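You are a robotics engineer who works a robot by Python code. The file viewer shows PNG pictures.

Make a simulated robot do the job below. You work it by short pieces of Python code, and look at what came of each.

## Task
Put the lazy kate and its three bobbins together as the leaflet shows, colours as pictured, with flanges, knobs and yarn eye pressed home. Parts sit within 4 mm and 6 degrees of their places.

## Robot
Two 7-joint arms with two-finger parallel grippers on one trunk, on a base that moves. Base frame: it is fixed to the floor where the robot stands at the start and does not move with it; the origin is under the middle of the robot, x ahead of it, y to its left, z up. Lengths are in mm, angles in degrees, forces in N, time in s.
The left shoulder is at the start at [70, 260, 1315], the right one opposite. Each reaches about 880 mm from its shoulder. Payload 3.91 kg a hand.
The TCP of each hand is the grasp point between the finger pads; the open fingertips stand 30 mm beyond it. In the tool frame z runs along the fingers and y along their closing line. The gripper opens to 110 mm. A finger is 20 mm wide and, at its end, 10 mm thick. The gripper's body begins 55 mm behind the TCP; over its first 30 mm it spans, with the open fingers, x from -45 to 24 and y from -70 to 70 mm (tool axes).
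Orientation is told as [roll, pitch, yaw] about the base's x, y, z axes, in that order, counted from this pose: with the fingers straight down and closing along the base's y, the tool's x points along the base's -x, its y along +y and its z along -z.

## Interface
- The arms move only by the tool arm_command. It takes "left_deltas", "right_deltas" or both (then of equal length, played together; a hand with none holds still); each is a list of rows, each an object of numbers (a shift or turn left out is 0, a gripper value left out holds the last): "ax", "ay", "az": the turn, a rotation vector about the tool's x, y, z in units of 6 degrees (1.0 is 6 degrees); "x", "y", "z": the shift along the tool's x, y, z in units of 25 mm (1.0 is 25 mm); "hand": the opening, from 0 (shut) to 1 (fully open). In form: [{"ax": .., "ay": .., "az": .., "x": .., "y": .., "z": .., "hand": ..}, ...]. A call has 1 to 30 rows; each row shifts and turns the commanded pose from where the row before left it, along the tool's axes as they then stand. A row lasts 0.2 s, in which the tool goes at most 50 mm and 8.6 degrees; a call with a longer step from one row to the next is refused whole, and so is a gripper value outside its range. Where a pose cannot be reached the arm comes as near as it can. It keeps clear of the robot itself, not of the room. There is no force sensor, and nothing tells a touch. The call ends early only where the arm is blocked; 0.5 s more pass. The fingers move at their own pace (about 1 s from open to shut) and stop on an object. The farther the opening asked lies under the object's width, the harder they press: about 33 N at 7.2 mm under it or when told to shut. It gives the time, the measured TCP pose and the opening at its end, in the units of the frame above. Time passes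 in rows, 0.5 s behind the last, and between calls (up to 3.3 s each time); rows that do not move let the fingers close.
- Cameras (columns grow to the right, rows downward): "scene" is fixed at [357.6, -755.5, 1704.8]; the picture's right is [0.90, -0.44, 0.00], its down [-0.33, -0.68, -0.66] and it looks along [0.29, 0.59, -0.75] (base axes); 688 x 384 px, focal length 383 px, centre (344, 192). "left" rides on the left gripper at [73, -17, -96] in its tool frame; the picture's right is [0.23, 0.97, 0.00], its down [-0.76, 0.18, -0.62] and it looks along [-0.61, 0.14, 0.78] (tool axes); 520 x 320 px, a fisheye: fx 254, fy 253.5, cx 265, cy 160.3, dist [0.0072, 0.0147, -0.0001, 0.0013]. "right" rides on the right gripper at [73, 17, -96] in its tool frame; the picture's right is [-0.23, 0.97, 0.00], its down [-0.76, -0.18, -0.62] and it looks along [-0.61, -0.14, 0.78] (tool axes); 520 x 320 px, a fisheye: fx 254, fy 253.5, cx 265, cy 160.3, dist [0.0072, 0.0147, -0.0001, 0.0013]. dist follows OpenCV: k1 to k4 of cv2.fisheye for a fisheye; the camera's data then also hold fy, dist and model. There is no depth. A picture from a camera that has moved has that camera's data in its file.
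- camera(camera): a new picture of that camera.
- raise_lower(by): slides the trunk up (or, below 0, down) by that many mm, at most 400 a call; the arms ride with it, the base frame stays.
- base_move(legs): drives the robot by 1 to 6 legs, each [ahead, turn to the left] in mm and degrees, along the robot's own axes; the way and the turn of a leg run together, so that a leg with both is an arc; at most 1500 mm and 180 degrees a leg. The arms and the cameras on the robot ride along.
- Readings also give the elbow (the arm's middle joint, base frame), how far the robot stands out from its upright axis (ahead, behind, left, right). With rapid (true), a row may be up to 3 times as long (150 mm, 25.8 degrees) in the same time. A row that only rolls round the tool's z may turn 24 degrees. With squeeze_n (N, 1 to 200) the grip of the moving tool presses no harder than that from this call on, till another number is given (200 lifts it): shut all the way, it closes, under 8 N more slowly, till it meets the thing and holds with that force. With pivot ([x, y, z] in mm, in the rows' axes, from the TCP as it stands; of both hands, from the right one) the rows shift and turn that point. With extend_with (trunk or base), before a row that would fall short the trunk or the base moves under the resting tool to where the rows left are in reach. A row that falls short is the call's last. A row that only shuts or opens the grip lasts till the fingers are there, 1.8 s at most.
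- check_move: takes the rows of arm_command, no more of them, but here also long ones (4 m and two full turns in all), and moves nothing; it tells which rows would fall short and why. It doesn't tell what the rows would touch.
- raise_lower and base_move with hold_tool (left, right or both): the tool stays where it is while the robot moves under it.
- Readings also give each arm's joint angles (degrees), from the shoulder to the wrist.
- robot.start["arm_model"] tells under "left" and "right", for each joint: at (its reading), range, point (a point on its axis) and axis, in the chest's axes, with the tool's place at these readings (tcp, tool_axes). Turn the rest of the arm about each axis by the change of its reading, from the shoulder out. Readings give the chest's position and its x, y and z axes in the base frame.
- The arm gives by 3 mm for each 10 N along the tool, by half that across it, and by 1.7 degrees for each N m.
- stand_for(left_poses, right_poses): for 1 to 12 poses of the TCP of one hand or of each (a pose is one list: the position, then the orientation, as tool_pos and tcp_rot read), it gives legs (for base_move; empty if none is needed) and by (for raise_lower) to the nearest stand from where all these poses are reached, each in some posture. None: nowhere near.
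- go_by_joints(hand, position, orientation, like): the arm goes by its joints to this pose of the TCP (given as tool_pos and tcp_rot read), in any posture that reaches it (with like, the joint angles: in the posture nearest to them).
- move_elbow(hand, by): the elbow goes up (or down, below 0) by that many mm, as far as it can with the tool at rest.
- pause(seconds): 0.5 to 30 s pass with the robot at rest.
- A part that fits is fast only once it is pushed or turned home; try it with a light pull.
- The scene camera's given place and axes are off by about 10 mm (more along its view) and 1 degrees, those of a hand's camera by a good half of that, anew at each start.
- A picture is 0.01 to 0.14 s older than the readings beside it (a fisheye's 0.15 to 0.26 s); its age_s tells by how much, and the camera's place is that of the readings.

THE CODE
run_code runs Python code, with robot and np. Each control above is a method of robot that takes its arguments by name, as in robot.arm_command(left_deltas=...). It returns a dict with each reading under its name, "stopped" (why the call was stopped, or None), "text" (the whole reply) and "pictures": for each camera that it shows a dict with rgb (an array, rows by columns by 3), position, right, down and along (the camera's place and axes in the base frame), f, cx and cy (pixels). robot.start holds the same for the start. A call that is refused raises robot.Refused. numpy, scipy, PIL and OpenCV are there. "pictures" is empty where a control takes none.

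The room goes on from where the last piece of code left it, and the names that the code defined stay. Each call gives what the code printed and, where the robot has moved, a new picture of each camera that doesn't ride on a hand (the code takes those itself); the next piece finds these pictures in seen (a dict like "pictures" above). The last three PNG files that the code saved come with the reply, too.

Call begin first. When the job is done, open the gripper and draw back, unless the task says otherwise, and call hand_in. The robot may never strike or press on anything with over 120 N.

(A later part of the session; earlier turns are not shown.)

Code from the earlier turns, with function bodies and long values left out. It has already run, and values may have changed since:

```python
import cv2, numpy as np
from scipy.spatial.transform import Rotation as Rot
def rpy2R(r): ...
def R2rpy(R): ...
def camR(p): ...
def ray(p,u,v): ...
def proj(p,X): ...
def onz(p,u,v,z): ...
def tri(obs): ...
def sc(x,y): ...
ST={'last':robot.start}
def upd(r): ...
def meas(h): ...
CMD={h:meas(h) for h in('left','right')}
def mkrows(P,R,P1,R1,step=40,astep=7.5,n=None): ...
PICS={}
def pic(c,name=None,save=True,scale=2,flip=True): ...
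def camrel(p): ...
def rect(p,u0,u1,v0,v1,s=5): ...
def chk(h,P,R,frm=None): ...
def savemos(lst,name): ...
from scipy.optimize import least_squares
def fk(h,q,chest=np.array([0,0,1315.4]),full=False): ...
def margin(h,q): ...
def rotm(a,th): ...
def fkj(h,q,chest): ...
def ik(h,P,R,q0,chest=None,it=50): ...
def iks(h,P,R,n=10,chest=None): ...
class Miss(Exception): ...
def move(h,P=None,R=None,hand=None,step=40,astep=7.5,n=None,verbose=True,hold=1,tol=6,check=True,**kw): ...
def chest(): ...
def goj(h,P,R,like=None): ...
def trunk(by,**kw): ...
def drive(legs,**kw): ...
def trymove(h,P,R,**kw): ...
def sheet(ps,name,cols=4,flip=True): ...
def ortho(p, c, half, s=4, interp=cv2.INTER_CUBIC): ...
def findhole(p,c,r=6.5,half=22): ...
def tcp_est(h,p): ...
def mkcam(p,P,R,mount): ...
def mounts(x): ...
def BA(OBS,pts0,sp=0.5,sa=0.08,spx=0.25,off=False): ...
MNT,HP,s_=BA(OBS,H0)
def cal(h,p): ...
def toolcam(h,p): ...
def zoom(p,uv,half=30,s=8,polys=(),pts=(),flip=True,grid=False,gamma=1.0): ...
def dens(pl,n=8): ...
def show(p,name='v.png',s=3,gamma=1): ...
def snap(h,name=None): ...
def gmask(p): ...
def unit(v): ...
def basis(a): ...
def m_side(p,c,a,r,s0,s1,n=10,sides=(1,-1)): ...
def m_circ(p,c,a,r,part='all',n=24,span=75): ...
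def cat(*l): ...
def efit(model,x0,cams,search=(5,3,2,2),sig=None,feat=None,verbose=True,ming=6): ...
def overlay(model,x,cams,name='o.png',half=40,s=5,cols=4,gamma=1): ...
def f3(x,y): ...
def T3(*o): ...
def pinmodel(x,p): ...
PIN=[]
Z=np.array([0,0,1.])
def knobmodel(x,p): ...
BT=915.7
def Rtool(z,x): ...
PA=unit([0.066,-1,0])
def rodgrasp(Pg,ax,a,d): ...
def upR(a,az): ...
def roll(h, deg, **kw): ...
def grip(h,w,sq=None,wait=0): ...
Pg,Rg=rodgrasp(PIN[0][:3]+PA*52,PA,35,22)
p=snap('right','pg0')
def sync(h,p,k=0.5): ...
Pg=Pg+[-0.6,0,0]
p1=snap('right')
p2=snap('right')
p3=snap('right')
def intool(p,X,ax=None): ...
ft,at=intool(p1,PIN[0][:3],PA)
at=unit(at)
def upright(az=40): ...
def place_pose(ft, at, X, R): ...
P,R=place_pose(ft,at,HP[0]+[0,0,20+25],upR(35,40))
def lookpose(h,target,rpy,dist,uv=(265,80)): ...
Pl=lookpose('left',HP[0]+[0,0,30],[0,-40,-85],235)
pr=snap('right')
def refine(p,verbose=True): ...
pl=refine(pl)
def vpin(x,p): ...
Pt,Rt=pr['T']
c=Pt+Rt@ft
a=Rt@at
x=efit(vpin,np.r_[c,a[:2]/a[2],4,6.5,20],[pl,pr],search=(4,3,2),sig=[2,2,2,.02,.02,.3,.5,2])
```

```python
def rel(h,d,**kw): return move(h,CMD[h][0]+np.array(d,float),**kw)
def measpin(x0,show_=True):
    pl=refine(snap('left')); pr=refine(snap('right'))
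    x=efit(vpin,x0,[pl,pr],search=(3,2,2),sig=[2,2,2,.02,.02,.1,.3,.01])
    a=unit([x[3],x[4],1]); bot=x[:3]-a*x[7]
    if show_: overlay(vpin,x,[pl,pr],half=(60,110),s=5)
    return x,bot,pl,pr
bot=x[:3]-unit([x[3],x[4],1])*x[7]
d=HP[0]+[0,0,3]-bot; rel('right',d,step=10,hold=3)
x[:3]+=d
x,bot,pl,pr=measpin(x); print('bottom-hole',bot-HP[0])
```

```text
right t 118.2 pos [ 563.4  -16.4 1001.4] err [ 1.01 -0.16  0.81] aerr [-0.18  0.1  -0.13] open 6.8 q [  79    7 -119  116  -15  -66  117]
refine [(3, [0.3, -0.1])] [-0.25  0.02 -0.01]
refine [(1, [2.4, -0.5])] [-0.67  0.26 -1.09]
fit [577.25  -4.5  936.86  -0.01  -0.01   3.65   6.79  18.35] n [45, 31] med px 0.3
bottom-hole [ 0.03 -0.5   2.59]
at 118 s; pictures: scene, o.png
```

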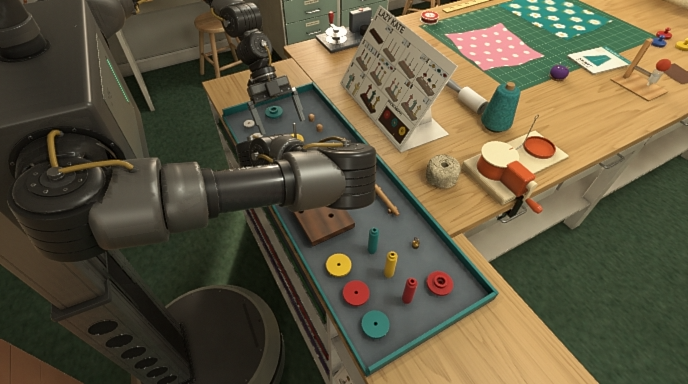

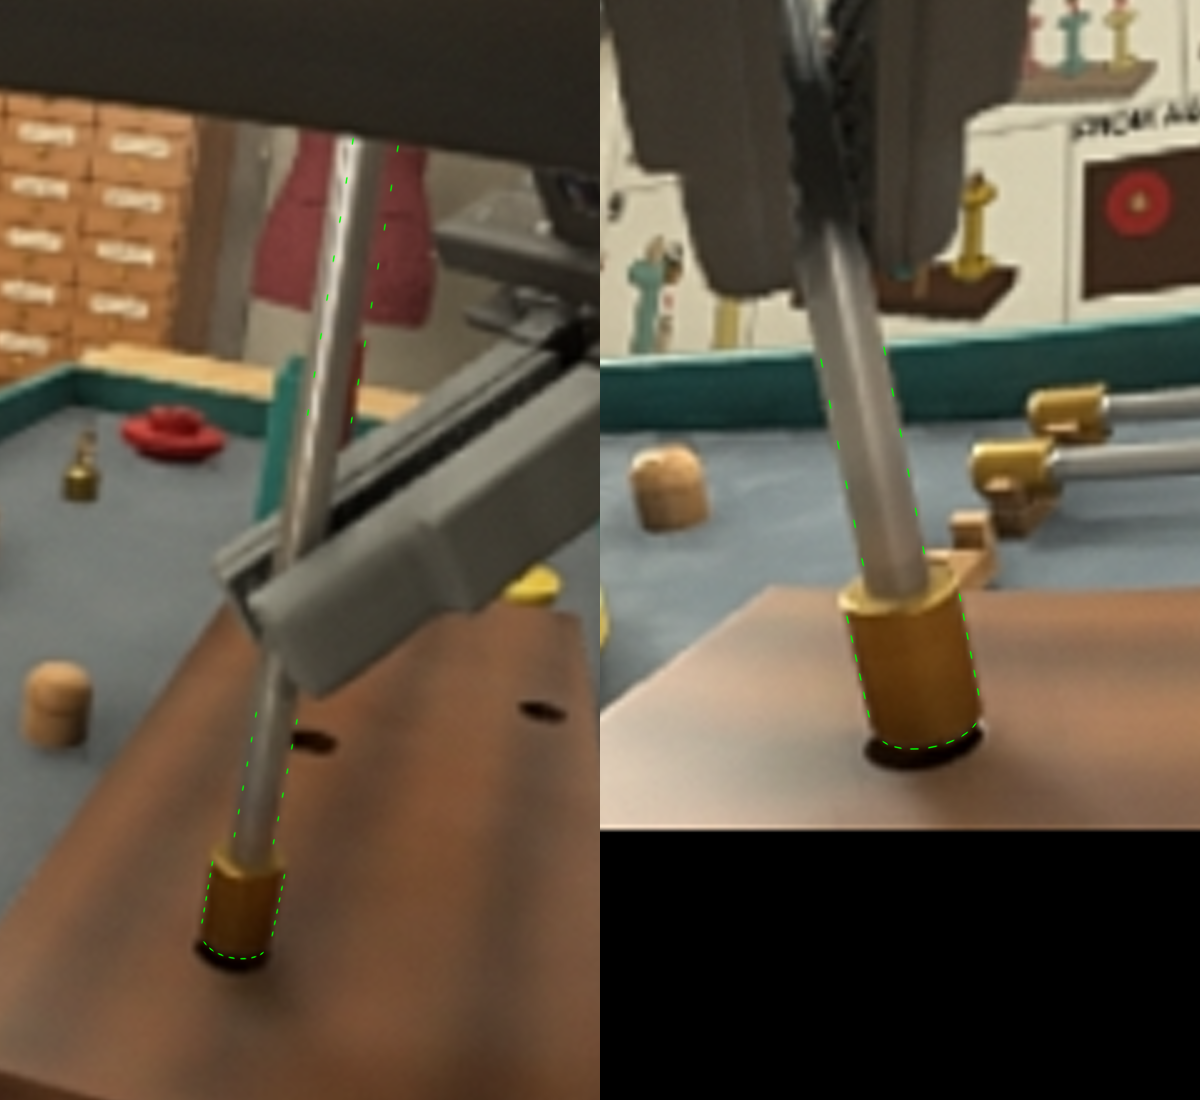

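```python
rel('right',[0,0.2,-10],step=2,hold=2)
pl=snap('left');pr=snap('right')
def two(pl,pr,X,half=(60,90),s=5,name='o.png',**kw): savemos([[zoom(p,proj(p,X),half,s,**kw) for p in (pl,pr)]],name)
two(pl,pr,HP[0]+[0,0,40])
```

```text
right t 119.9 pos [562.  -15.5 991.1] err [-0.39  0.54  0.51] aerr [-0.27  0.02 -0.2 ] open 6.8 q [  79    6 -122  115  -10  -66  114]
at 120 s; pictures: scene, o.png
```

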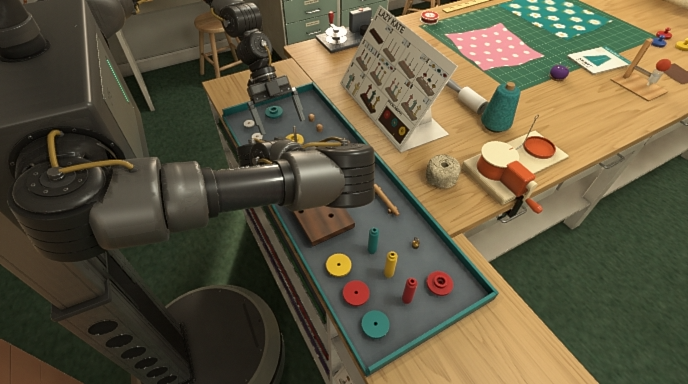

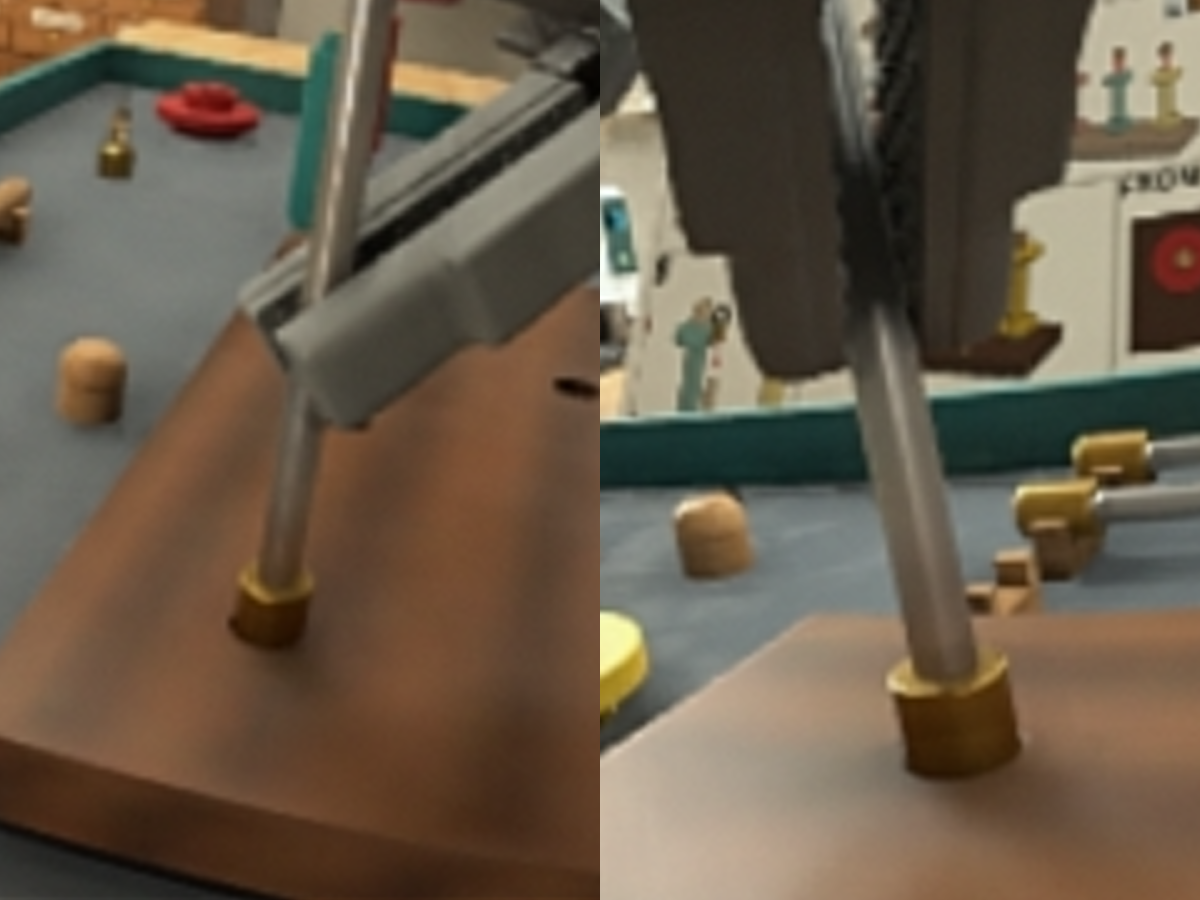

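```python
def creep(h,steps,step=2,ims=None,other=None):
    for dz in steps:
        rel(h,[0,0,-dz],step=step,hold=2,verbose=False,tol=20)
        p=snap(h); P,R=p['T']
        print('cmd z %.1f'%CMD[h][0][2],'err',P-CMD[h][0],'aerr',np.degrees(Rot.from_matrix(R@CMD[h][1].T).as_rotvec()),'open',p['open'])
        if ims is not None: ims.append(p if other is None else snap(other))
ims=[]
creep('right',[8,2,2,2],ims=ims)
savemos([[zoom(p,proj(p,HP[0]+[0,0,15]),(35,50),6) for p in ims]],'o.png')
```

```text
cmd z 982.6 err [ 0.89 -0.06  0.92] aerr [-0.05  0.02 -0.23] open 6.8
cmd z 980.6 err [ 0.63  0.79 -0.37] aerr [-0.24  0.01 -0.13] open 6.8
cmd z 978.6 err [ 0.87 -0.04  0.01] aerr [-0.27  0.07 -0.1 ] open 6.8
cmd z 976.6 err [0.56 0.2  1.91] aerr [ 0.04 -0.13 -0.1 ] open 6.8
at 123 s; pictures: scene, o.png
```

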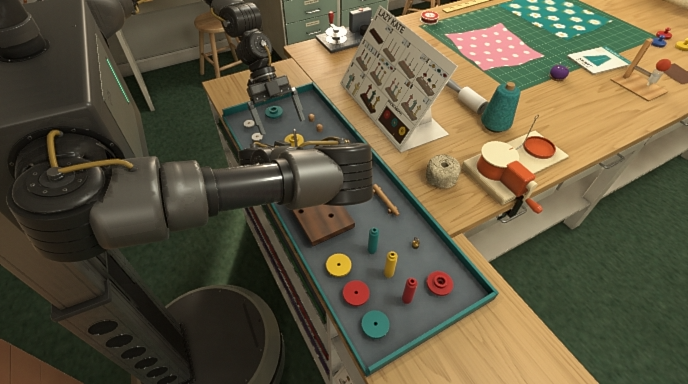

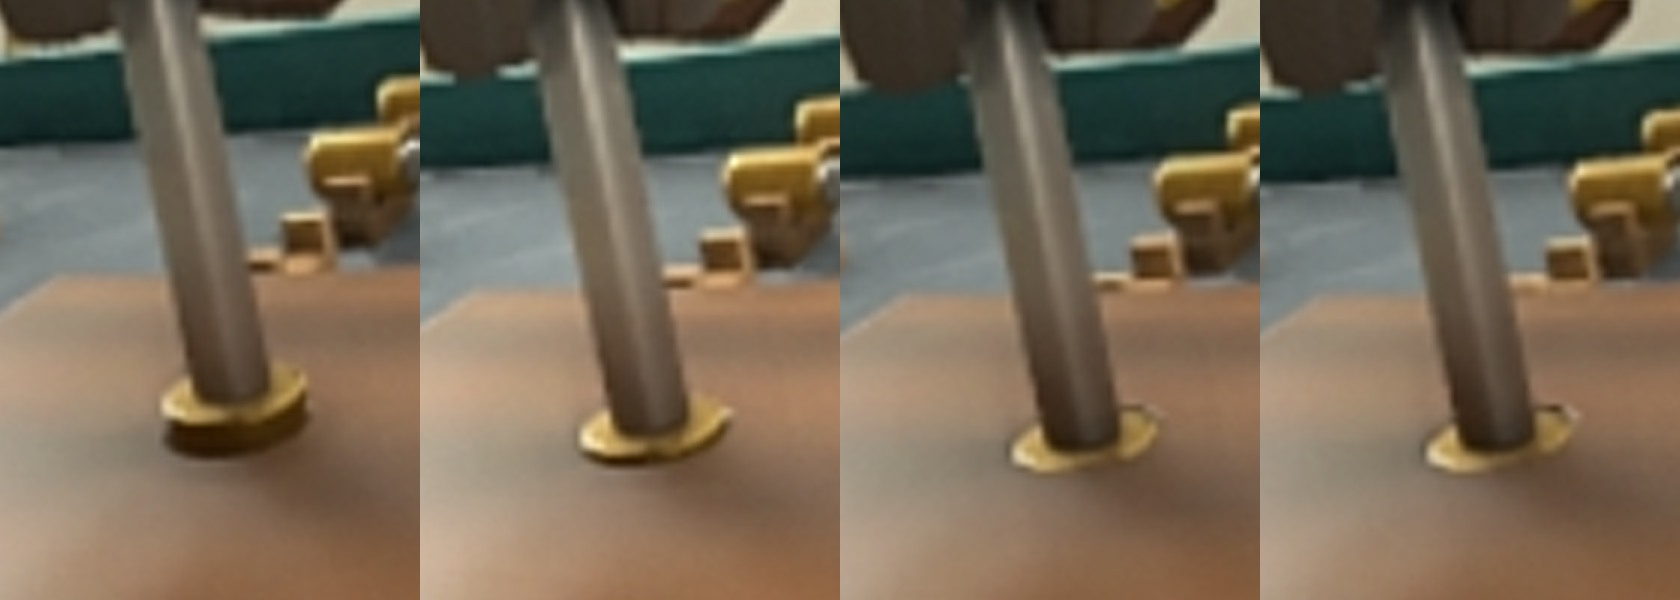

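```python
ims=[]
creep('right',[2,-4,-3],ims=ims)
creep('right',[4],ims=ims)
savemos([[zoom(p,proj(p,HP[0]+[0,0,15]),(35,50),6) for p in ims]],'o.png')
```

```text
cmd z 974.6 err [ 0.3  -0.18  3.89] aerr [ 0.15 -0.26 -0.19] open 6.8
cmd z 978.6 err [-0.23 -0.37  0.29] aerr [-0.   -0.14 -0.12] open 6.8
cmd z 981.6 err [-0.11  0.04  0.08] aerr [ 0.09 -0.07 -0.06] open 6.8
cmd z 977.6 err [ 0.09 -0.1   1.82] aerr [ 0.05 -0.14 -0.16] open 6.8
at 127 s; pictures: scene, o.png
```

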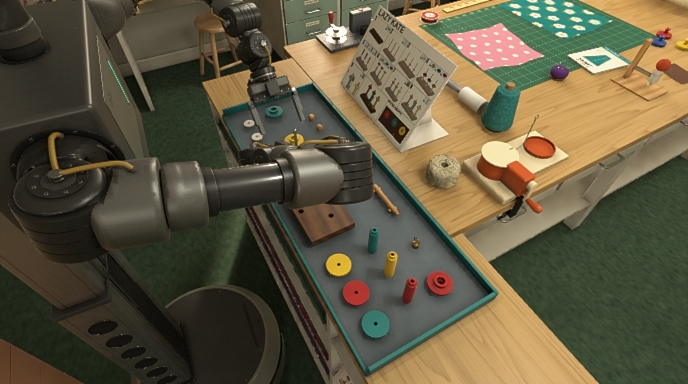

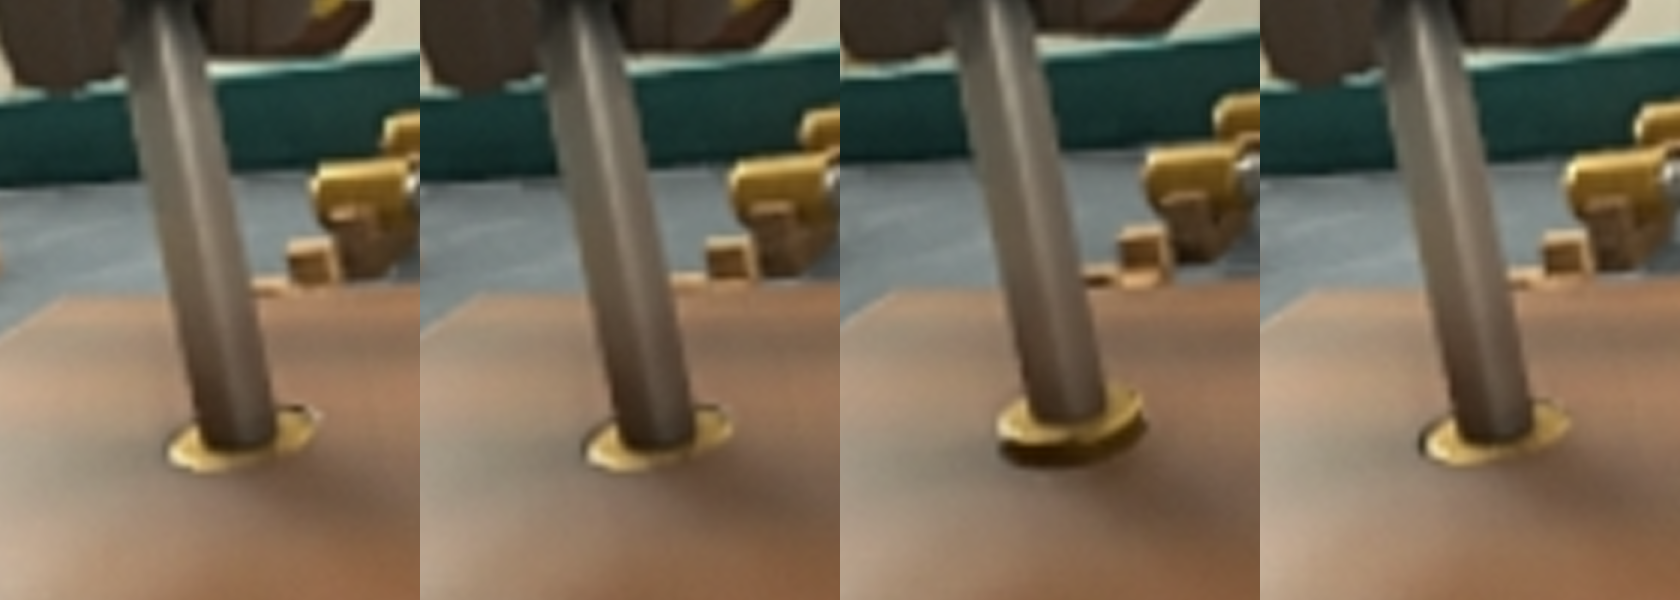

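```python
def back(h,d,**kw): return move(h,CMD[h][0]-CMD[h][1][:,2]*d,**kw)
rel('right',[0,0,0.8],verbose=False)
grip('right',24)
back('right',50,step=15,hold=2)
pl=refine(snap('left'));pr=snap('right')
def spin(x,p,s0=6,s1=132): return m_side(p,np.r_[x[:2],BT],unit([x[2],x[3],1]),x[4],s0,s1,24)
x=efit(spin,np.r_[HP[0][:2],0,0,3.8],[pl,pr],search=(6,4,2,2),sig=[1,1,.05,.05,.3]); print(x[2:4]*140)
overlay(spin,x,[pl,pr],half=(60,110),s=5)
```

```text
right opening 23.5 pos [562.9 -15.9 978.8] err [0.51 0.14 0.41] 
right t 129.7 pos [ 532.2  -43.7 1008. ] err [ 1.14 -1.43  0.79] aerr [-0.08 -0.21 -0.2 ] open 23.5 q [  80    9 -124  124   -6  -73  112]
refine [(3, [-0.2, 0.7])] [ 0.19 -0.09  0.19]
fit [574.85  -4.59   0.04   0.02   1.75] n [48, 48] med px 0.3
[5.19 2.43]
at 130 s; pictures: scene, o.png
```

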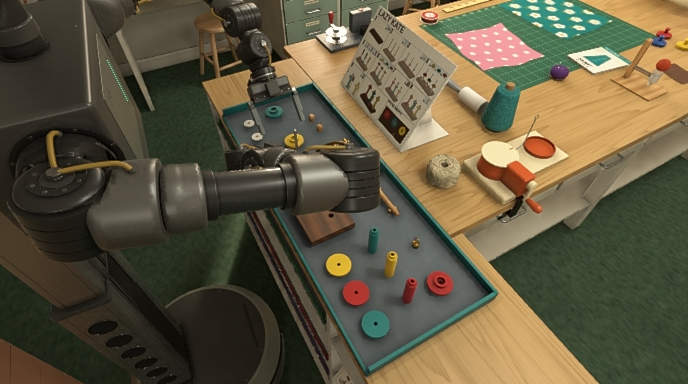

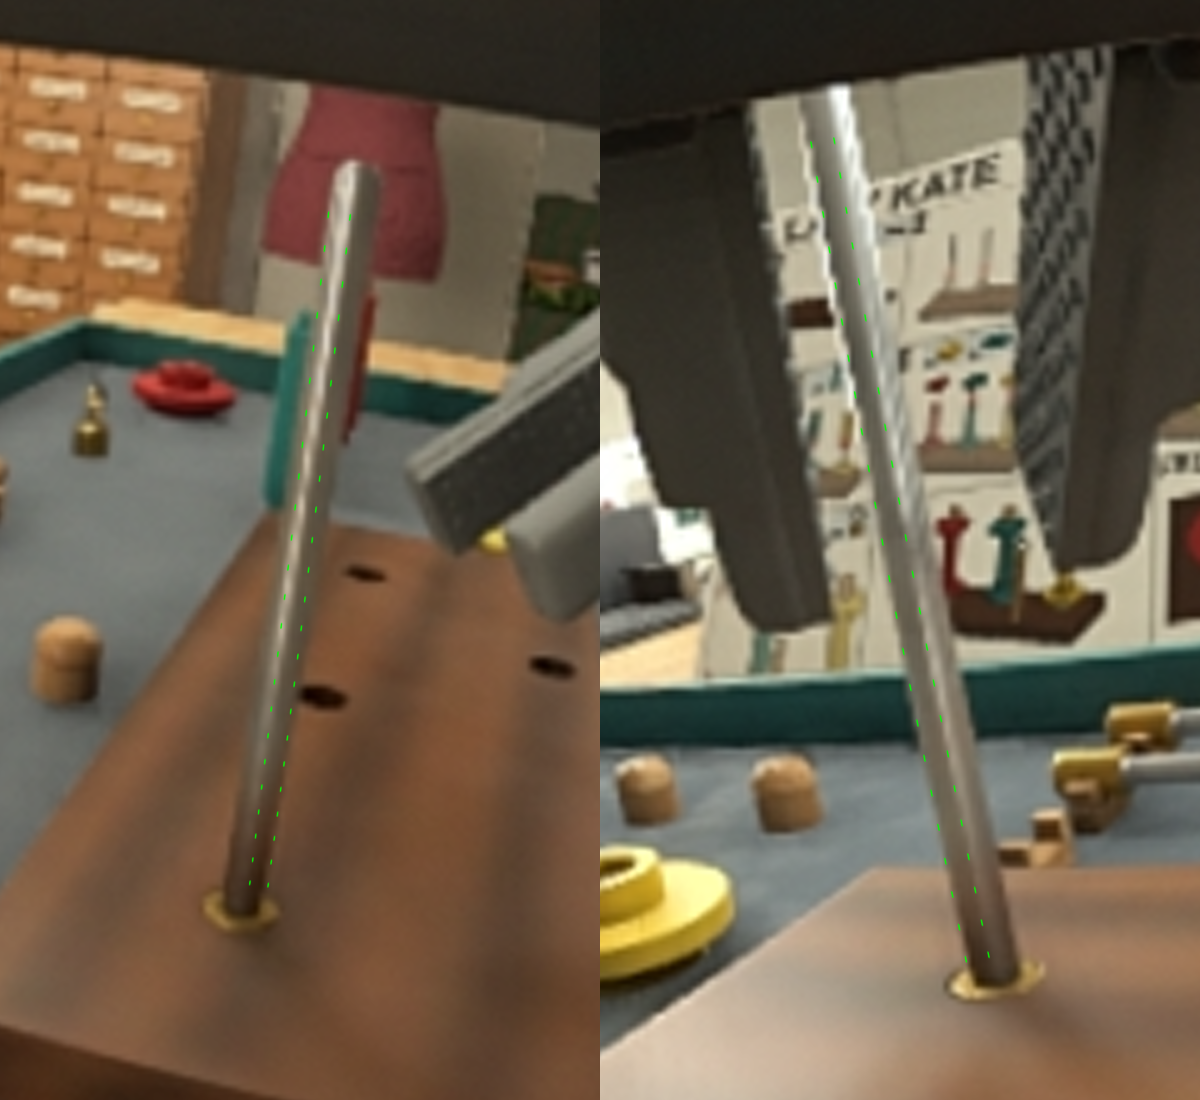

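```python
def fetchpin(i,az0=40):
    move('right',[CMD['right'][0][0],CMD['right'][0][1]-40,1110],verbose=False)
    move('right',[640,-170,1160],[0,0,az0],verbose=False)
    roll('right',-(274-az0))
    Pg,Rg=rodgrasp(PIN[i][:3]+PA*52+[-0.6,0,0],PA,35,22)
    move('right',Pg+[0,-30,130],Rg,verbose=False)
    move('right',Pg+[0,0,45],Rg,hold=2); p=snap('right'); sync('right',p,.7)
    overlay(pinmodel,PIN[i],[p],half=(90,100),s=4)
    move('right',Pg+[0,0,8],Rg,step=20,hold=2,verbose=False); sync('right',snap('right'))
    move('right',Pg,step=8,hold=2)
    p1=snap('right')
    w=grip('right',0); assert 5<w<9
    move('right',Pg+[0,0,30],step=10,verbose=False); move('right',Pg+[0,-20,120],hold=2)
    p3=snap('right'); show(p3,'a.png',2)
    ft,at=intool(p1,PIN[i][:3],PA); ft[1]=0; at[1]=0; at=unit(at); print(ft,at)
    return ft,at
back('right',20)
ft,at=fetchpin(1)
```

```text
right t 130.5 pos [ 519.7  -50.6 1019.4] err [1.16 2.16 0.65] aerr [-0.01 -0.28 -0.2 ] open 23.5 q [  78   12 -117  128  -18  -76  117]
Traceback (most recent call last):
  File "code38", line 19, in <module>
    ft,at=fetchpin(1)
          ~~~~~~~~^^^
  File "code38", line 4, in fetchpin
    move('right',[640,-170,1160],[0,0,az0],verbose=False)
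    ~~~~^^^^^^^^^^^^^^^^^^^^^^^^^^^^^^^^^^^^^^^^^^^^^^^^^
  File "code14", line 10, in move
    if not c.startswith('every'): raise Miss(c)
                                  ^^^^^^^^^^^^^
Miss: right hand would fall short: row 1, 2, 3, 4, 5, 6, 7, 8 (row 1: the arm would meet the robot's body; short by 8.0 mm and 3.0 degrees; another posture of the arm reaches the last pose; with extend_with the robot looks for a place from which the rows are in reach)
at 134 s; pictures: scene
```

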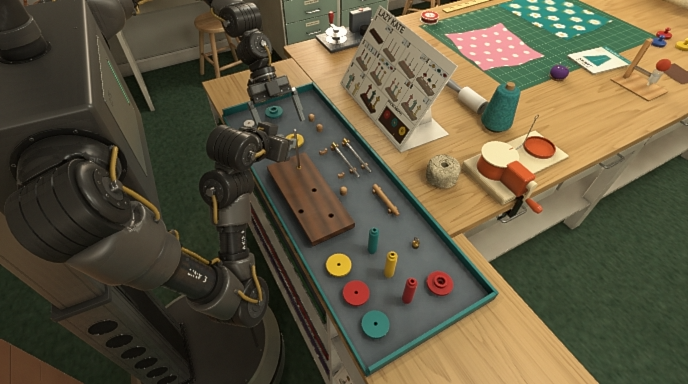

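```python
r=ST['last']; print(r['text'])
print(chk('right',[600,-150,1130],upR(35,40)))
print(chk('right',[600,-150,1130],CMD['right'][1]))
```

```text
t: 134.0
left_tool_pos: [565.7, 89.0, 1034.9]
left_tcp_rot: [0.0, -39.8, -84.7]
left_opening: 109.8
left_joint angles: [90.5, 51.7, -112.2, 118.3, -33.3, 4.6, 68.5]
left_elbow: [436.4, 446.4, 1324.4]
right_tool_pos: [518.8, -93.0, 1110.0]
right_tcp_rot: [-0.1, -54.8, 40.0]
right_opening: 23.5
right_joint angles: [17.7, 5.1, -51.5, 141.3, 21.2, -95.2, -1.9]
right_elbow: [310.9, -363.9, 976.4]
right joints allow a turn about the tool's z of: [80.0, -190.0]
trunk travel left (down, up): [-844.0, 96.0]
robot x, y, heading: [107.8, -89.9, 0.1]
stands out: [528.0, 284.0, 615.0, 354.0]
chest position: [109.6, -91.3, 1333.3]
chest axes: [[1.0, -0.0015, -0.0005], [0.0015, 1.0, 0.0], [0.0005, 0.0, 1.0]]
every row is in reach
every row is in reach
at 134 s; pictures: scene
```

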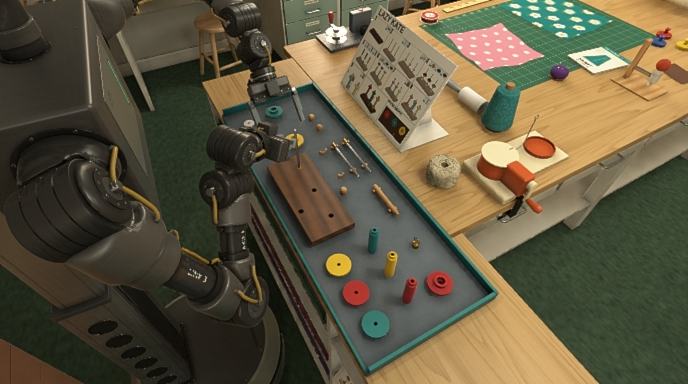

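```python
def qnow(h): return np.array(ST['last'][h+'_joint angles'],float)
def jpath(h,q,n=7):
    q0=qnow(h)
    for s in np.linspace(0,1,n):
        P,R,J,pts=fkj(h,q0+(q-q0)*s,chest()); print('tcp',P.round(),'z',R[:,2].round(1),'cam',(P+R@[73,0,-96]).round(),'elbow',pts[3].round(),'wrist',pts[5].round())
q,e=ik('right',np.array([620,-220,1170.]),[0,0,40],[114,5,-112,87,-72,25,132],chest()); print(q,e); jpath('right',q)
```

```text
[ 122.13   14.29 -120.79  104.09  -61.22   24.96  137.68] 3.9489117768586127e-13
tcp [ 519.  -92. 1111.] z [ 0.6  0.5 -0.6] cam [ 426. -169. 1106.] elbow [ 313. -361.  978.] wrist [ 399. -192. 1220.]
tcp [ 536.   -5. 1194.] z [ 0.7  0.7 -0.2] cam [ 465.  -90. 1147.] elbow [ 409. -368. 1031.] wrist [ 407. -137. 1239.]
tcp [ 502.   68. 1220.] z [ 0.4  0.9 -0.1] cam [ 470.  -31. 1158.] elbow [ 485. -375. 1110.] wrist [ 417. -101. 1238.]
tcp [ 475.   90. 1176.] z [ 0.1  0.9 -0.3] cam [ 475.  -24. 1134.] elbow [ 535. -385. 1206.] wrist [ 448.  -91. 1229.]
tcp [ 501.   37. 1112.] z [-0.   0.8 -0.6] cam [ 507.  -84. 1118.] elbow [ 556. -395. 1312.] wrist [ 502. -109. 1234.]
tcp [ 568.  -80. 1100.] z [ 0.   0.4 -0.9] cam [ 549. -182. 1161.] elbow [ 545. -406. 1419.] wrist [ 568. -154. 1275.]
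tcp [ 620. -220. 1170.] z [-0.  0. -1.] cam [ 564. -267. 1266.] elbow [ 504. -419. 1519.] wrist [ 620. -220. 1360.]
at 134 s; pictures: none, as the robot has not moved
```

```python
move('right',[610,-190,1190]); print(ST['last']['right_elbow'])
def elbow(h,by):
    r=upd(robot.move_elbow(hand=h,by=by)); print(r['stopped'],r[h+'_elbow'],np.round(r[h+'_joint angles']),meas(h)[0]-CMD[h][0]); return r
elbow('right',300);
```

```text
Traceback (most recent call last):
  File "code41", line 2, in <module>
    move('right',[610,-190,1190]); print(ST['last']['right_elbow'])
    ~~~~^^^^^^^^^^^^^^^^^^^^^^^^^
  File "code14", line 10, in move
    if not c.startswith('every'): raise Miss(c)
                                  ^^^^^^^^^^^^^
Miss: right hand would fall short: row 3, 4 (row 3: the arm would meet the robot's body; short by 29.0 mm and 0.0 degrees; another posture of the arm reaches the last pose; with extend_with the robot looks for a place from which the rows are in reach)
at 134 s; pictures: scene
```

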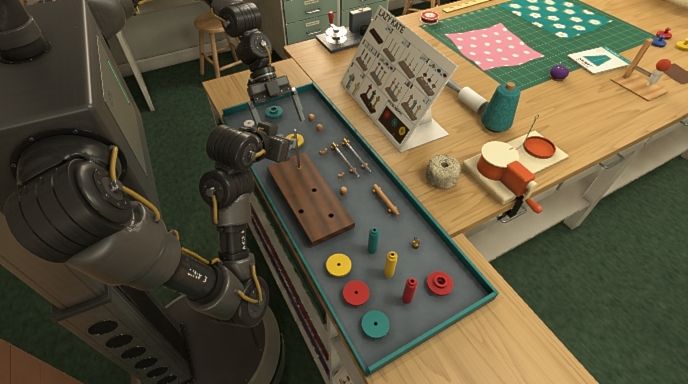

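```python
move('right',[600,-150,1130]); print(ST['last']['right_elbow'])
def elbow(h,by):
    r=upd(robot.move_elbow(hand=h,by=by)); print(r['stopped'],r[h+'_elbow'],np.round(r[h+'_joint angles']),meas(h)[0]-CMD[h][0]); return r
elbow('right',300);
```

```text
right t 135.9 pos [ 600.3 -151.2 1130.9] err [ 0.3 -1.2  0.9] aerr [-0.01 -0.02 -0.05] open 23.5 q [  23   -2  -36  134   55 -104  -48]
[349.0, -318.9, 998.1]
None [365.6, -343.5, 1004.3] [  26.    2.  -41.  134.   62. -104.  -48.] [ 0.3 -1.1  1. ]
at 137 s; pictures: scene
```

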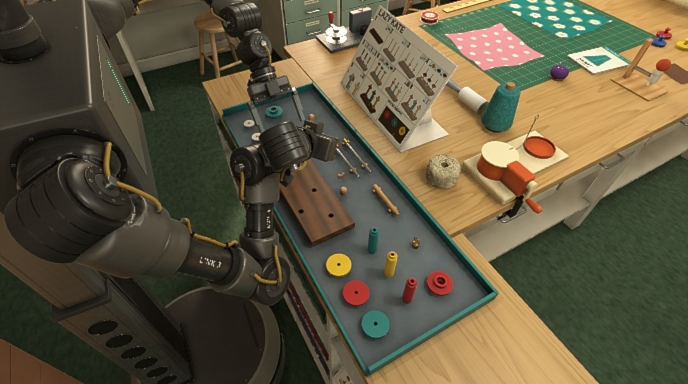

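```python
move('left',[600,280,1100],[0,-20,-70])
for P,R in [([620,-300,1250],[0,0,90]),([650,-300,1250],[0,-30,60])]:
    q,e=ik('right',np.array(P,float),R,[114,5,-112,87,-72,25,100],chest()); print(q,e); jpath('right',q,9)
```

```text
left t 138.7 pos [ 599.6  280.7 1100.4] err [-0.4  0.7  0.4] aerr [-0.12 -0.24 -0.03] open 109.8 q [ 111   63 -116  110  -61   14   69]
[ 134.04   22.79 -125.62  104.56  -64.45   34.77   76.88] 3.815575978632882e-13
tcp [ 601. -151. 1130.] z [ 0.6  0.5 -0.6] cam [ 508. -228. 1125.] elbow [ 368. -345. 1003.] wrist [ 481. -250. 1239.]
tcp [ 648. -110. 1232.] z [ 0.8  0.4 -0.3] cam [ 561. -185. 1197.] elbow [ 436. -359. 1053.] wrist [ 488. -194. 1290.]
tcp [ 641.  -40. 1325.] z [0.8 0.6 0. ] cam [ 587. -127. 1262.] elbow [ 491. -373. 1117.] wrist [ 483. -145. 1317.]
tcp [ 596.   36. 1359.] z [0.6 0.8 0.2] cam [ 589.  -67. 1296.] elbow [ 530. -387. 1191.] wrist [ 481. -111. 1321.]
tcp [ 555.   80. 1321.] z [0.3 0.9 0. ] cam [ 589.  -30. 1287.] elbow [ 550. -403. 1272.] wrist [ 496. -100. 1313.]
tcp [ 554.   61. 1246.] z [ 0.1  0.9 -0.3] cam [ 607.  -47. 1253.] elbow [ 552. -420. 1354.] wrist [ 528. -116. 1310.]
tcp [ 590.  -28. 1190.] z [ 0.1  0.7 -0.7] cam [ 639. -128. 1234.] elbow [ 534. -438. 1433.] wrist [ 570. -158. 1327.]
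tcp [ 624. -163. 1191.] z [ 0.1  0.3 -0.9] cam [ 654. -252. 1266.] elbow [ 499. -456. 1506.] wrist [ 606. -222. 1371.]
tcp [ 620. -300. 1250.] z [ 0.  0. -1.] cam [ 620. -373. 1346.] elbow [ 449. -475. 1568.] wrist [ 620. -300. 1440.]
[ 121.69   45.21 -107.83  111.48  -55.5    17.53  104.36] 3.6102107195076303e-13
tcp [ 601. -151. 1130.] z [ 0.6  0.5 -0.6] cam [ 508. -228. 1125.] elbow [ 368. -345. 1003.] wrist [ 481. -250. 1239.]
tcp [ 654. -141. 1216.] z [ 0.8  0.4 -0.4] cam [ 559. -208. 1184.] elbow [ 429. -378. 1048.] wrist [ 493. -217. 1282.]
tcp [ 669. -106. 1301.] z [ 0.9  0.4 -0. ] cam [ 594. -178. 1239.] elbow [ 477. -411. 1105.] wrist [ 498. -189. 1308.]
tcp [ 657.  -60. 1350.] z [0.8 0.6 0.2] cam [ 614. -145. 1275.] elbow [ 510. -444. 1171.] wrist [ 507. -173. 1319.]
tcp [ 640.  -27. 1350.] z [0.6 0.8 0.1] cam [ 626. -127. 1284.] elbow [ 526. -476. 1241.] wrist [ 525. -176. 1323.]
tcp [ 638.  -32. 1314.] z [ 0.5  0.9 -0.1] cam [ 638. -145. 1270.] elbow [ 524. -509. 1312.] wrist [ 551. -200. 1330.]
tcp [ 652.  -87. 1271.] z [ 0.4  0.8 -0.4] cam [ 646. -207. 1256.] elbow [ 505. -540. 1377.] wrist [ 579. -246. 1346.]
tcp [ 663. -185. 1247.] z [ 0.3  0.7 -0.7] cam [ 635. -301. 1263.] elbow [ 472. -571. 1432.] wrist [ 599. -308. 1376.]
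tcp [ 650. -300. 1250.] z [ 0.3  0.4 -0.9] cam [ 594. -396. 1297.] elbow [ 428. -600. 1475.] wrist [ 602. -382. 1415.]
at 139 s; pictures: scene
```

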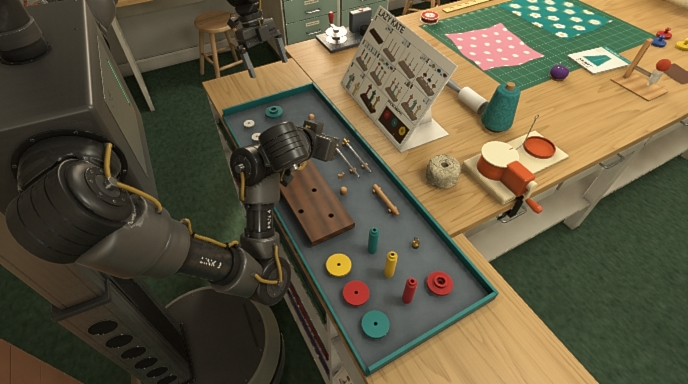

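```python
goj('right',[650,-300,1250],[0,-30,60],q)
```

```text
right goj None [ 649.3 -301.7 1249.8] [0.2, -30.2, 59.8] [ 120.   46. -106.  111.  -57.   17.  104.]
at 142 s; pictures: scene
```

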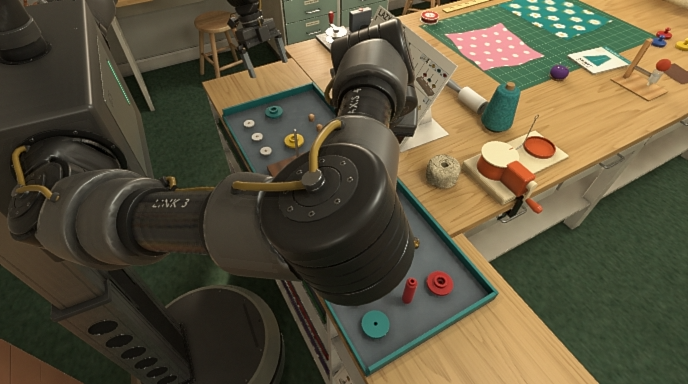

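```python
def predict(h,poses,q=None,frm=None,verbose=True):
    q=qnow(h) if q is None else q; P0,Ra=frm or CMD[h]; worst=99
    for P,R in poses:
        R=rpy2R(R) if np.shape(R)==(3,) else R; P=np.array(P,float); rv=Rot.from_matrix(R@Ra.T).as_rotvec()
        N=max(1,int(np.ceil(max(np.linalg.norm(P-P0)/70,np.degrees(np.linalg.norm(rv))/25)))); w=99
        for s in np.arange(1,N+1)/N:
            q,e=ik(h,P0+(P-P0)*s,Rot.from_rotvec(rv*s).as_matrix()@Ra,q,chest(),it=25); m=margin(h,q).min() if e<1 else -e
            w=min(w,m)
        if verbose: print(' pred',P,q.round(),'worst margin',round(w))
        worst=min(worst,w); P0,Ra=P,R
    return worst
_move=move
def move(h,P=None,R=None,guard=3,**kw):
    P0,Rc=CMD[h]; P1=P0 if P is None else np.array(P,float)
    if guard is not None and (np.linalg.norm(P1-P0)>30 or R is not None):
        w=predict(h,[(P1,Rc if R is None else R)],verbose=False)
        if w<guard: raise Miss('joint margin only %.0f on the way to %s'%(w,P1))
    r=_move(h,P,R,**kw)
    if r[h+'_joint angles'][2]>-75: raise Miss('elbow dropping %s'%r[h+'_joint angles'])
    return r
def fetchpin(i,az0=60):
    move('right',[650,-200,1160],[0,0,az0],verbose=False)
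    roll('right',-(274-az0))
    Pg,Rg=rodgrasp(PIN[i][:3]+PA*52+[-0.6,0,0],PA,35,22)
    move('right',Pg+[0,-40,130],Rg,verbose=False)
    move('right',Pg+[0,0,45],Rg,hold=2); p=snap('right'); sync('right',p,.7)
    overlay(pinmodel,PIN[i],[p],half=(90,100),s=4)
    move('right',Pg+[0,0,8],Rg,step=20,hold=2,verbose=False); sync('right',snap('right'))
    move('right',Pg,step=8,hold=2)
    p1=snap('right')
    w=grip('right',0); assert 5<w<9
    move('right',Pg+[0,0,30],step=10,verbose=False); move('right',Pg+[0,-40,120],hold=2)
    p3=snap('right'); show(p3,'a.png',2)
    ft,at=intool(p1,PIN[i][:3],PA); ft[1]=0; at[1]=0; at=unit(at); print(ft,at)
    return ft,at
ft,at=fetchpin(1)
```

```text
right roll [ 649.6 -200.4 1158.6] [0.2, -0.1, -86.0] [ 123.    8. -128.   96.  -54.   29.  -98.]
right t 150.9 pos [720.  -22.5 966.3] err [-0.08  0.37  1.11] aerr [-0.   -0.    0.12] open 23.5 q [  86   -1 -122   57  -26   28 -108]
right t 152.9 pos [721.1 -23.4 919.4] err [ 1.02 -0.53 -0.79] aerr [-0.    0.03  0.1 ] open 23.5 q [  80   -4 -125   50  -24   30 -111]
right opening 6.6 pos [721.4 -23.3 919.3] err [ 1.32 -0.43 -0.89] 
right t 156.1 pos [ 719.4  -63.7 1038.5] err [-0.68 -0.83 -1.69] aerr [-0.    0.03  0.1 ] open 7.1 q [  94    7 -120   70  -29   28 -106]
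[43.59  0.   51.66] [-0.82  0.   -0.57]
at 156 s; pictures: scene, o.png, a.png
```

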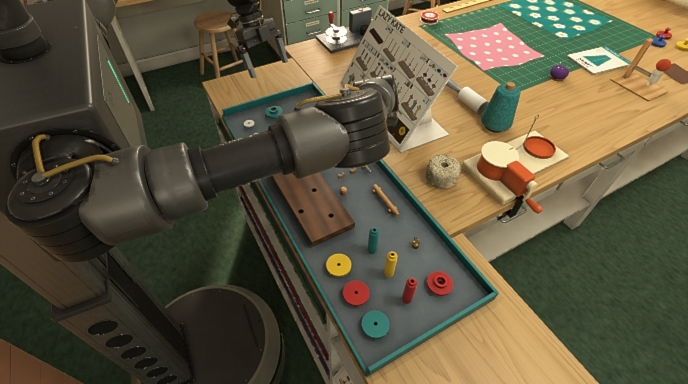

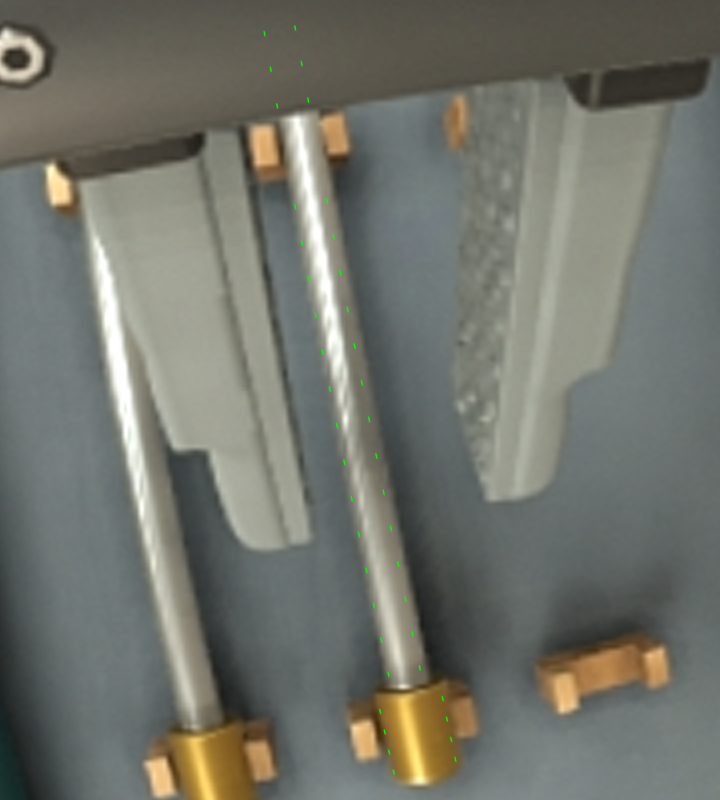

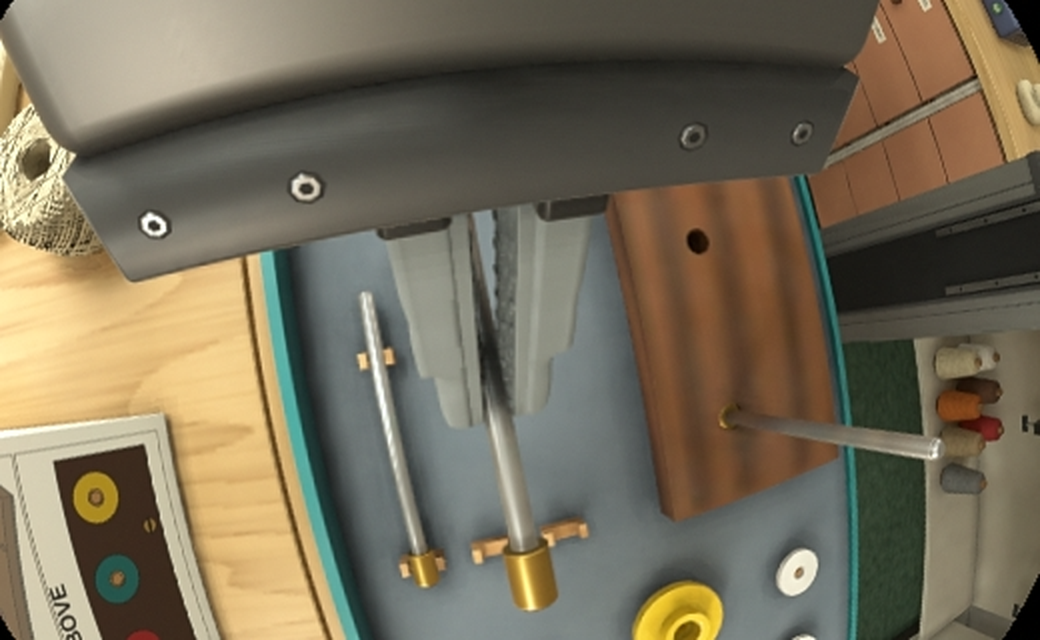

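```python
def overhole(j,az=50):
    move('right',[660,-190,1160],[0,0,-86],verbose=False)
    roll('right',(274-az))
    P,R=place_pose(ft,at,HP[j]+[0,0,18.3+20],upR(35,az))
    move('right',P+[30,0,100],R); move('right',P,R,hold=2)
    pr=snap('right'); sync('right',pr); Pt,Rt=CMD['right']; c=Pt+Rt@ft; a=Rt@at
    return np.r_[c,a[:2]/a[2],3.7,6.75,18.35]
def vpin(x,p):
    c=x[:3]; a=unit([x[3],x[4],1]); L=x[7]
    return cat(m_side(p,c,a,x[5],5,30,4),m_side(p,c,a,x[6],-L+3,-2,8),m_circ(p,c-a*L,a,x[6]-.5,'near',14,60))
def measpin(x0,show_=True):
    pl=refine(snap('left')); pr=snap('right')
    x=efit(vpin,x0,[pl,pr],search=(3,2,2),sig=[2,2,2,.003,.003,.1,.1,.01])
    a=unit([x[3],x[4],1]); bot=x[:3]-a*x[7]
    if show_: overlay(vpin,x,[pl,pr],half=(50,60),s=7)
    return x,bot,pl,pr
x=overhole(1); print('pred',x)
move('left',[540,75,1035],[0,-40,-70],hold=3)
x,bot,pl,pr=measpin(x); print('bottom-hole',bot-HP[1])
show(pl,'a.png',2)
```

```text
right roll [ 661.2 -190.4 1160.1] [0.0, -0.1, 50.1] [ 114.   10. -113.   89.  -72.   24.  118.]
right t 163.0 pos [ 602.9 -116.5 1118.9] err [-0.03  0.55 -0.42] aerr [ 0.03  0.2  -0.05] open 7.1 q [  89   32 -102  128  -30  -42  112]
right t 164.0 pos [ 574.1 -117.8 1019.4] err [ 1.17 -0.75  0.08] aerr [ 0.03  0.2  -0.05] open 7.1 q [  69   33 -105  125  -10  -48   84]
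pred [ 584.1  -104.04  953.56    0.     -0.      3.7     6.75   18.35]
left t 165.9 pos [ 540.1   76.3 1036. ] err [0.1 1.3 1. ] aerr [0.01 0.25 0.11] open 109.8 q [  90   53 -112  130  -31  -14   84]
refine [(3, [0.5, -1.9])] [-0.25  0.22 -0.56]
fit [ 584.34 -102.96  954.43    0.     -0.      3.81    6.77   18.35] n [31, 31] med px 0.19
bottom-hole [ 0.25  0.84 20.39]
at 166 s; pictures: scene, o.png, a.png
```

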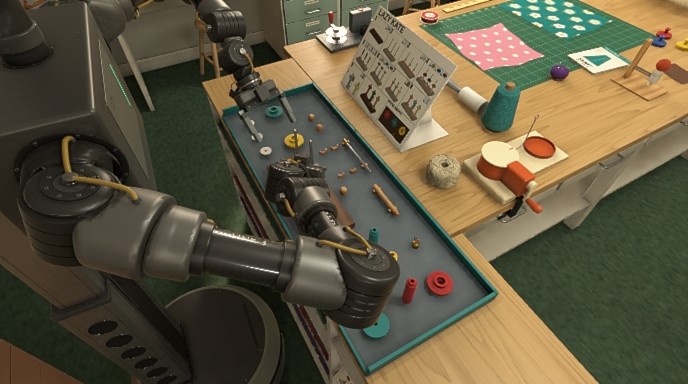

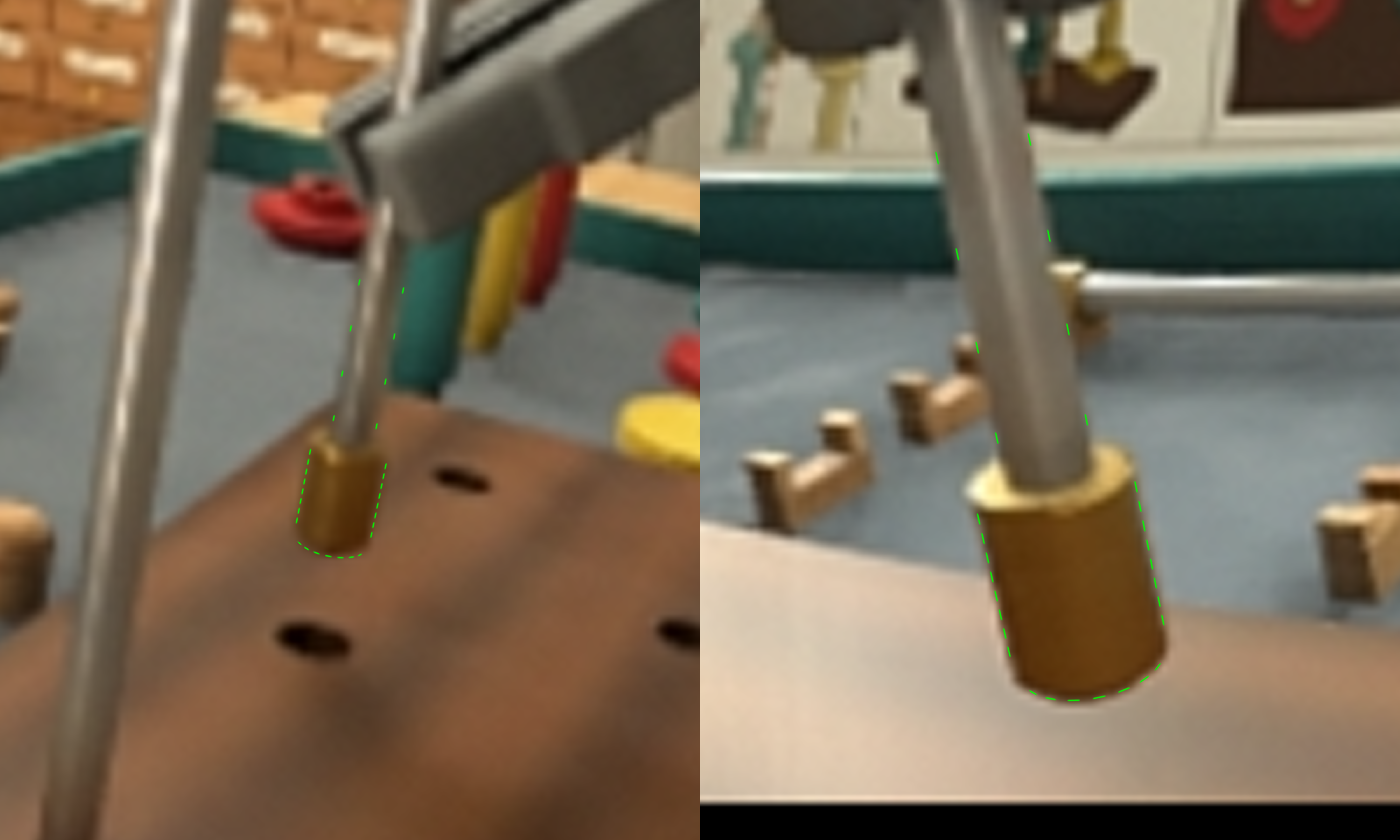

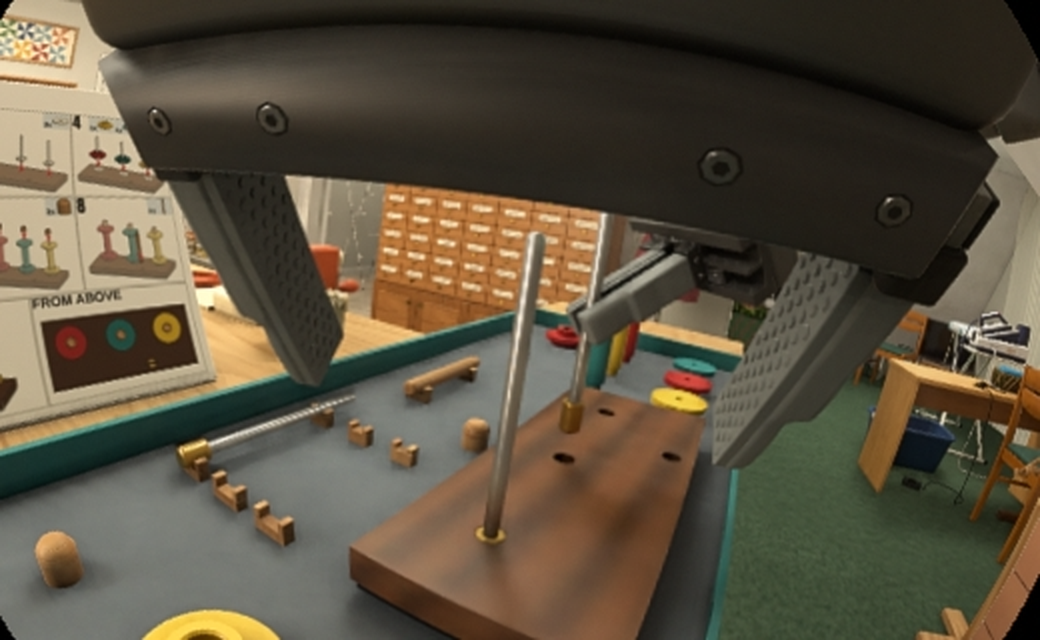

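```python
def holemodel(x,p): return m_circ(p,np.r_[x[:2],BT],Z,7.05,'near',24,100)
def final_align(x,j):
    x,bot,pl,pr=measpin(x,False)
    # local: fit the hole's visible rim in each picture, shift the camera so that it lands on HP
    cs=[]
    for p in(pl,pr):
        hx=efit(holemodel,HP[j][:2],[p],search=(2,1.5),sig=[1,1],verbose=False)
        q=dict(p); q['position']=p['position']+np.r_[HP[j][:2]-hx,0]; cs.append(q); print(' hole seen off by',hx-HP[j][:2])
    x=efit(vpin,x,cs,search=(2,2),sig=[2,2,2,.003,.003,.1,.1,.01]); bot=x[:3]-unit([x[3],x[4],1])*x[7]
    overlay(lambda x,p:cat(vpin(x,p),holemodel(HP[j],p)),x,cs,half=(50,60),s=7)
    print('bottom-hole',bot-HP[j]); return x,bot
d=HP[1]+[0,0,4]-bot; rel('right',d,step=10,hold=3); x[:3]+=d
x,bot=final_align(x,1)
```

```text
right t 167.0 pos [ 572.3 -118.1 1002.3] err [-0.47  0.06 -0.22] aerr [ 0.02  0.15 -0.03] open 7.1 q [  68   34 -104  124   -8  -48   82]
refine [(3, [1.3, -1.8])] [-0.86  0.15 -0.56]
fit [ 583.5  -104.03  938.47    0.     -0.      3.86    6.77   18.35] n [31, 31] med px 0.14
 hole seen off by [-0.05 -0.89]
 hole seen off by [0.24 0.64]
fit [ 583.86 -104.09  938.02    0.     -0.      3.89    6.8    18.35] n [31, 31] med px 0.17
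bottom-hole [-0.24 -0.26  3.98]
at 167 s; pictures: scene, o.png
```

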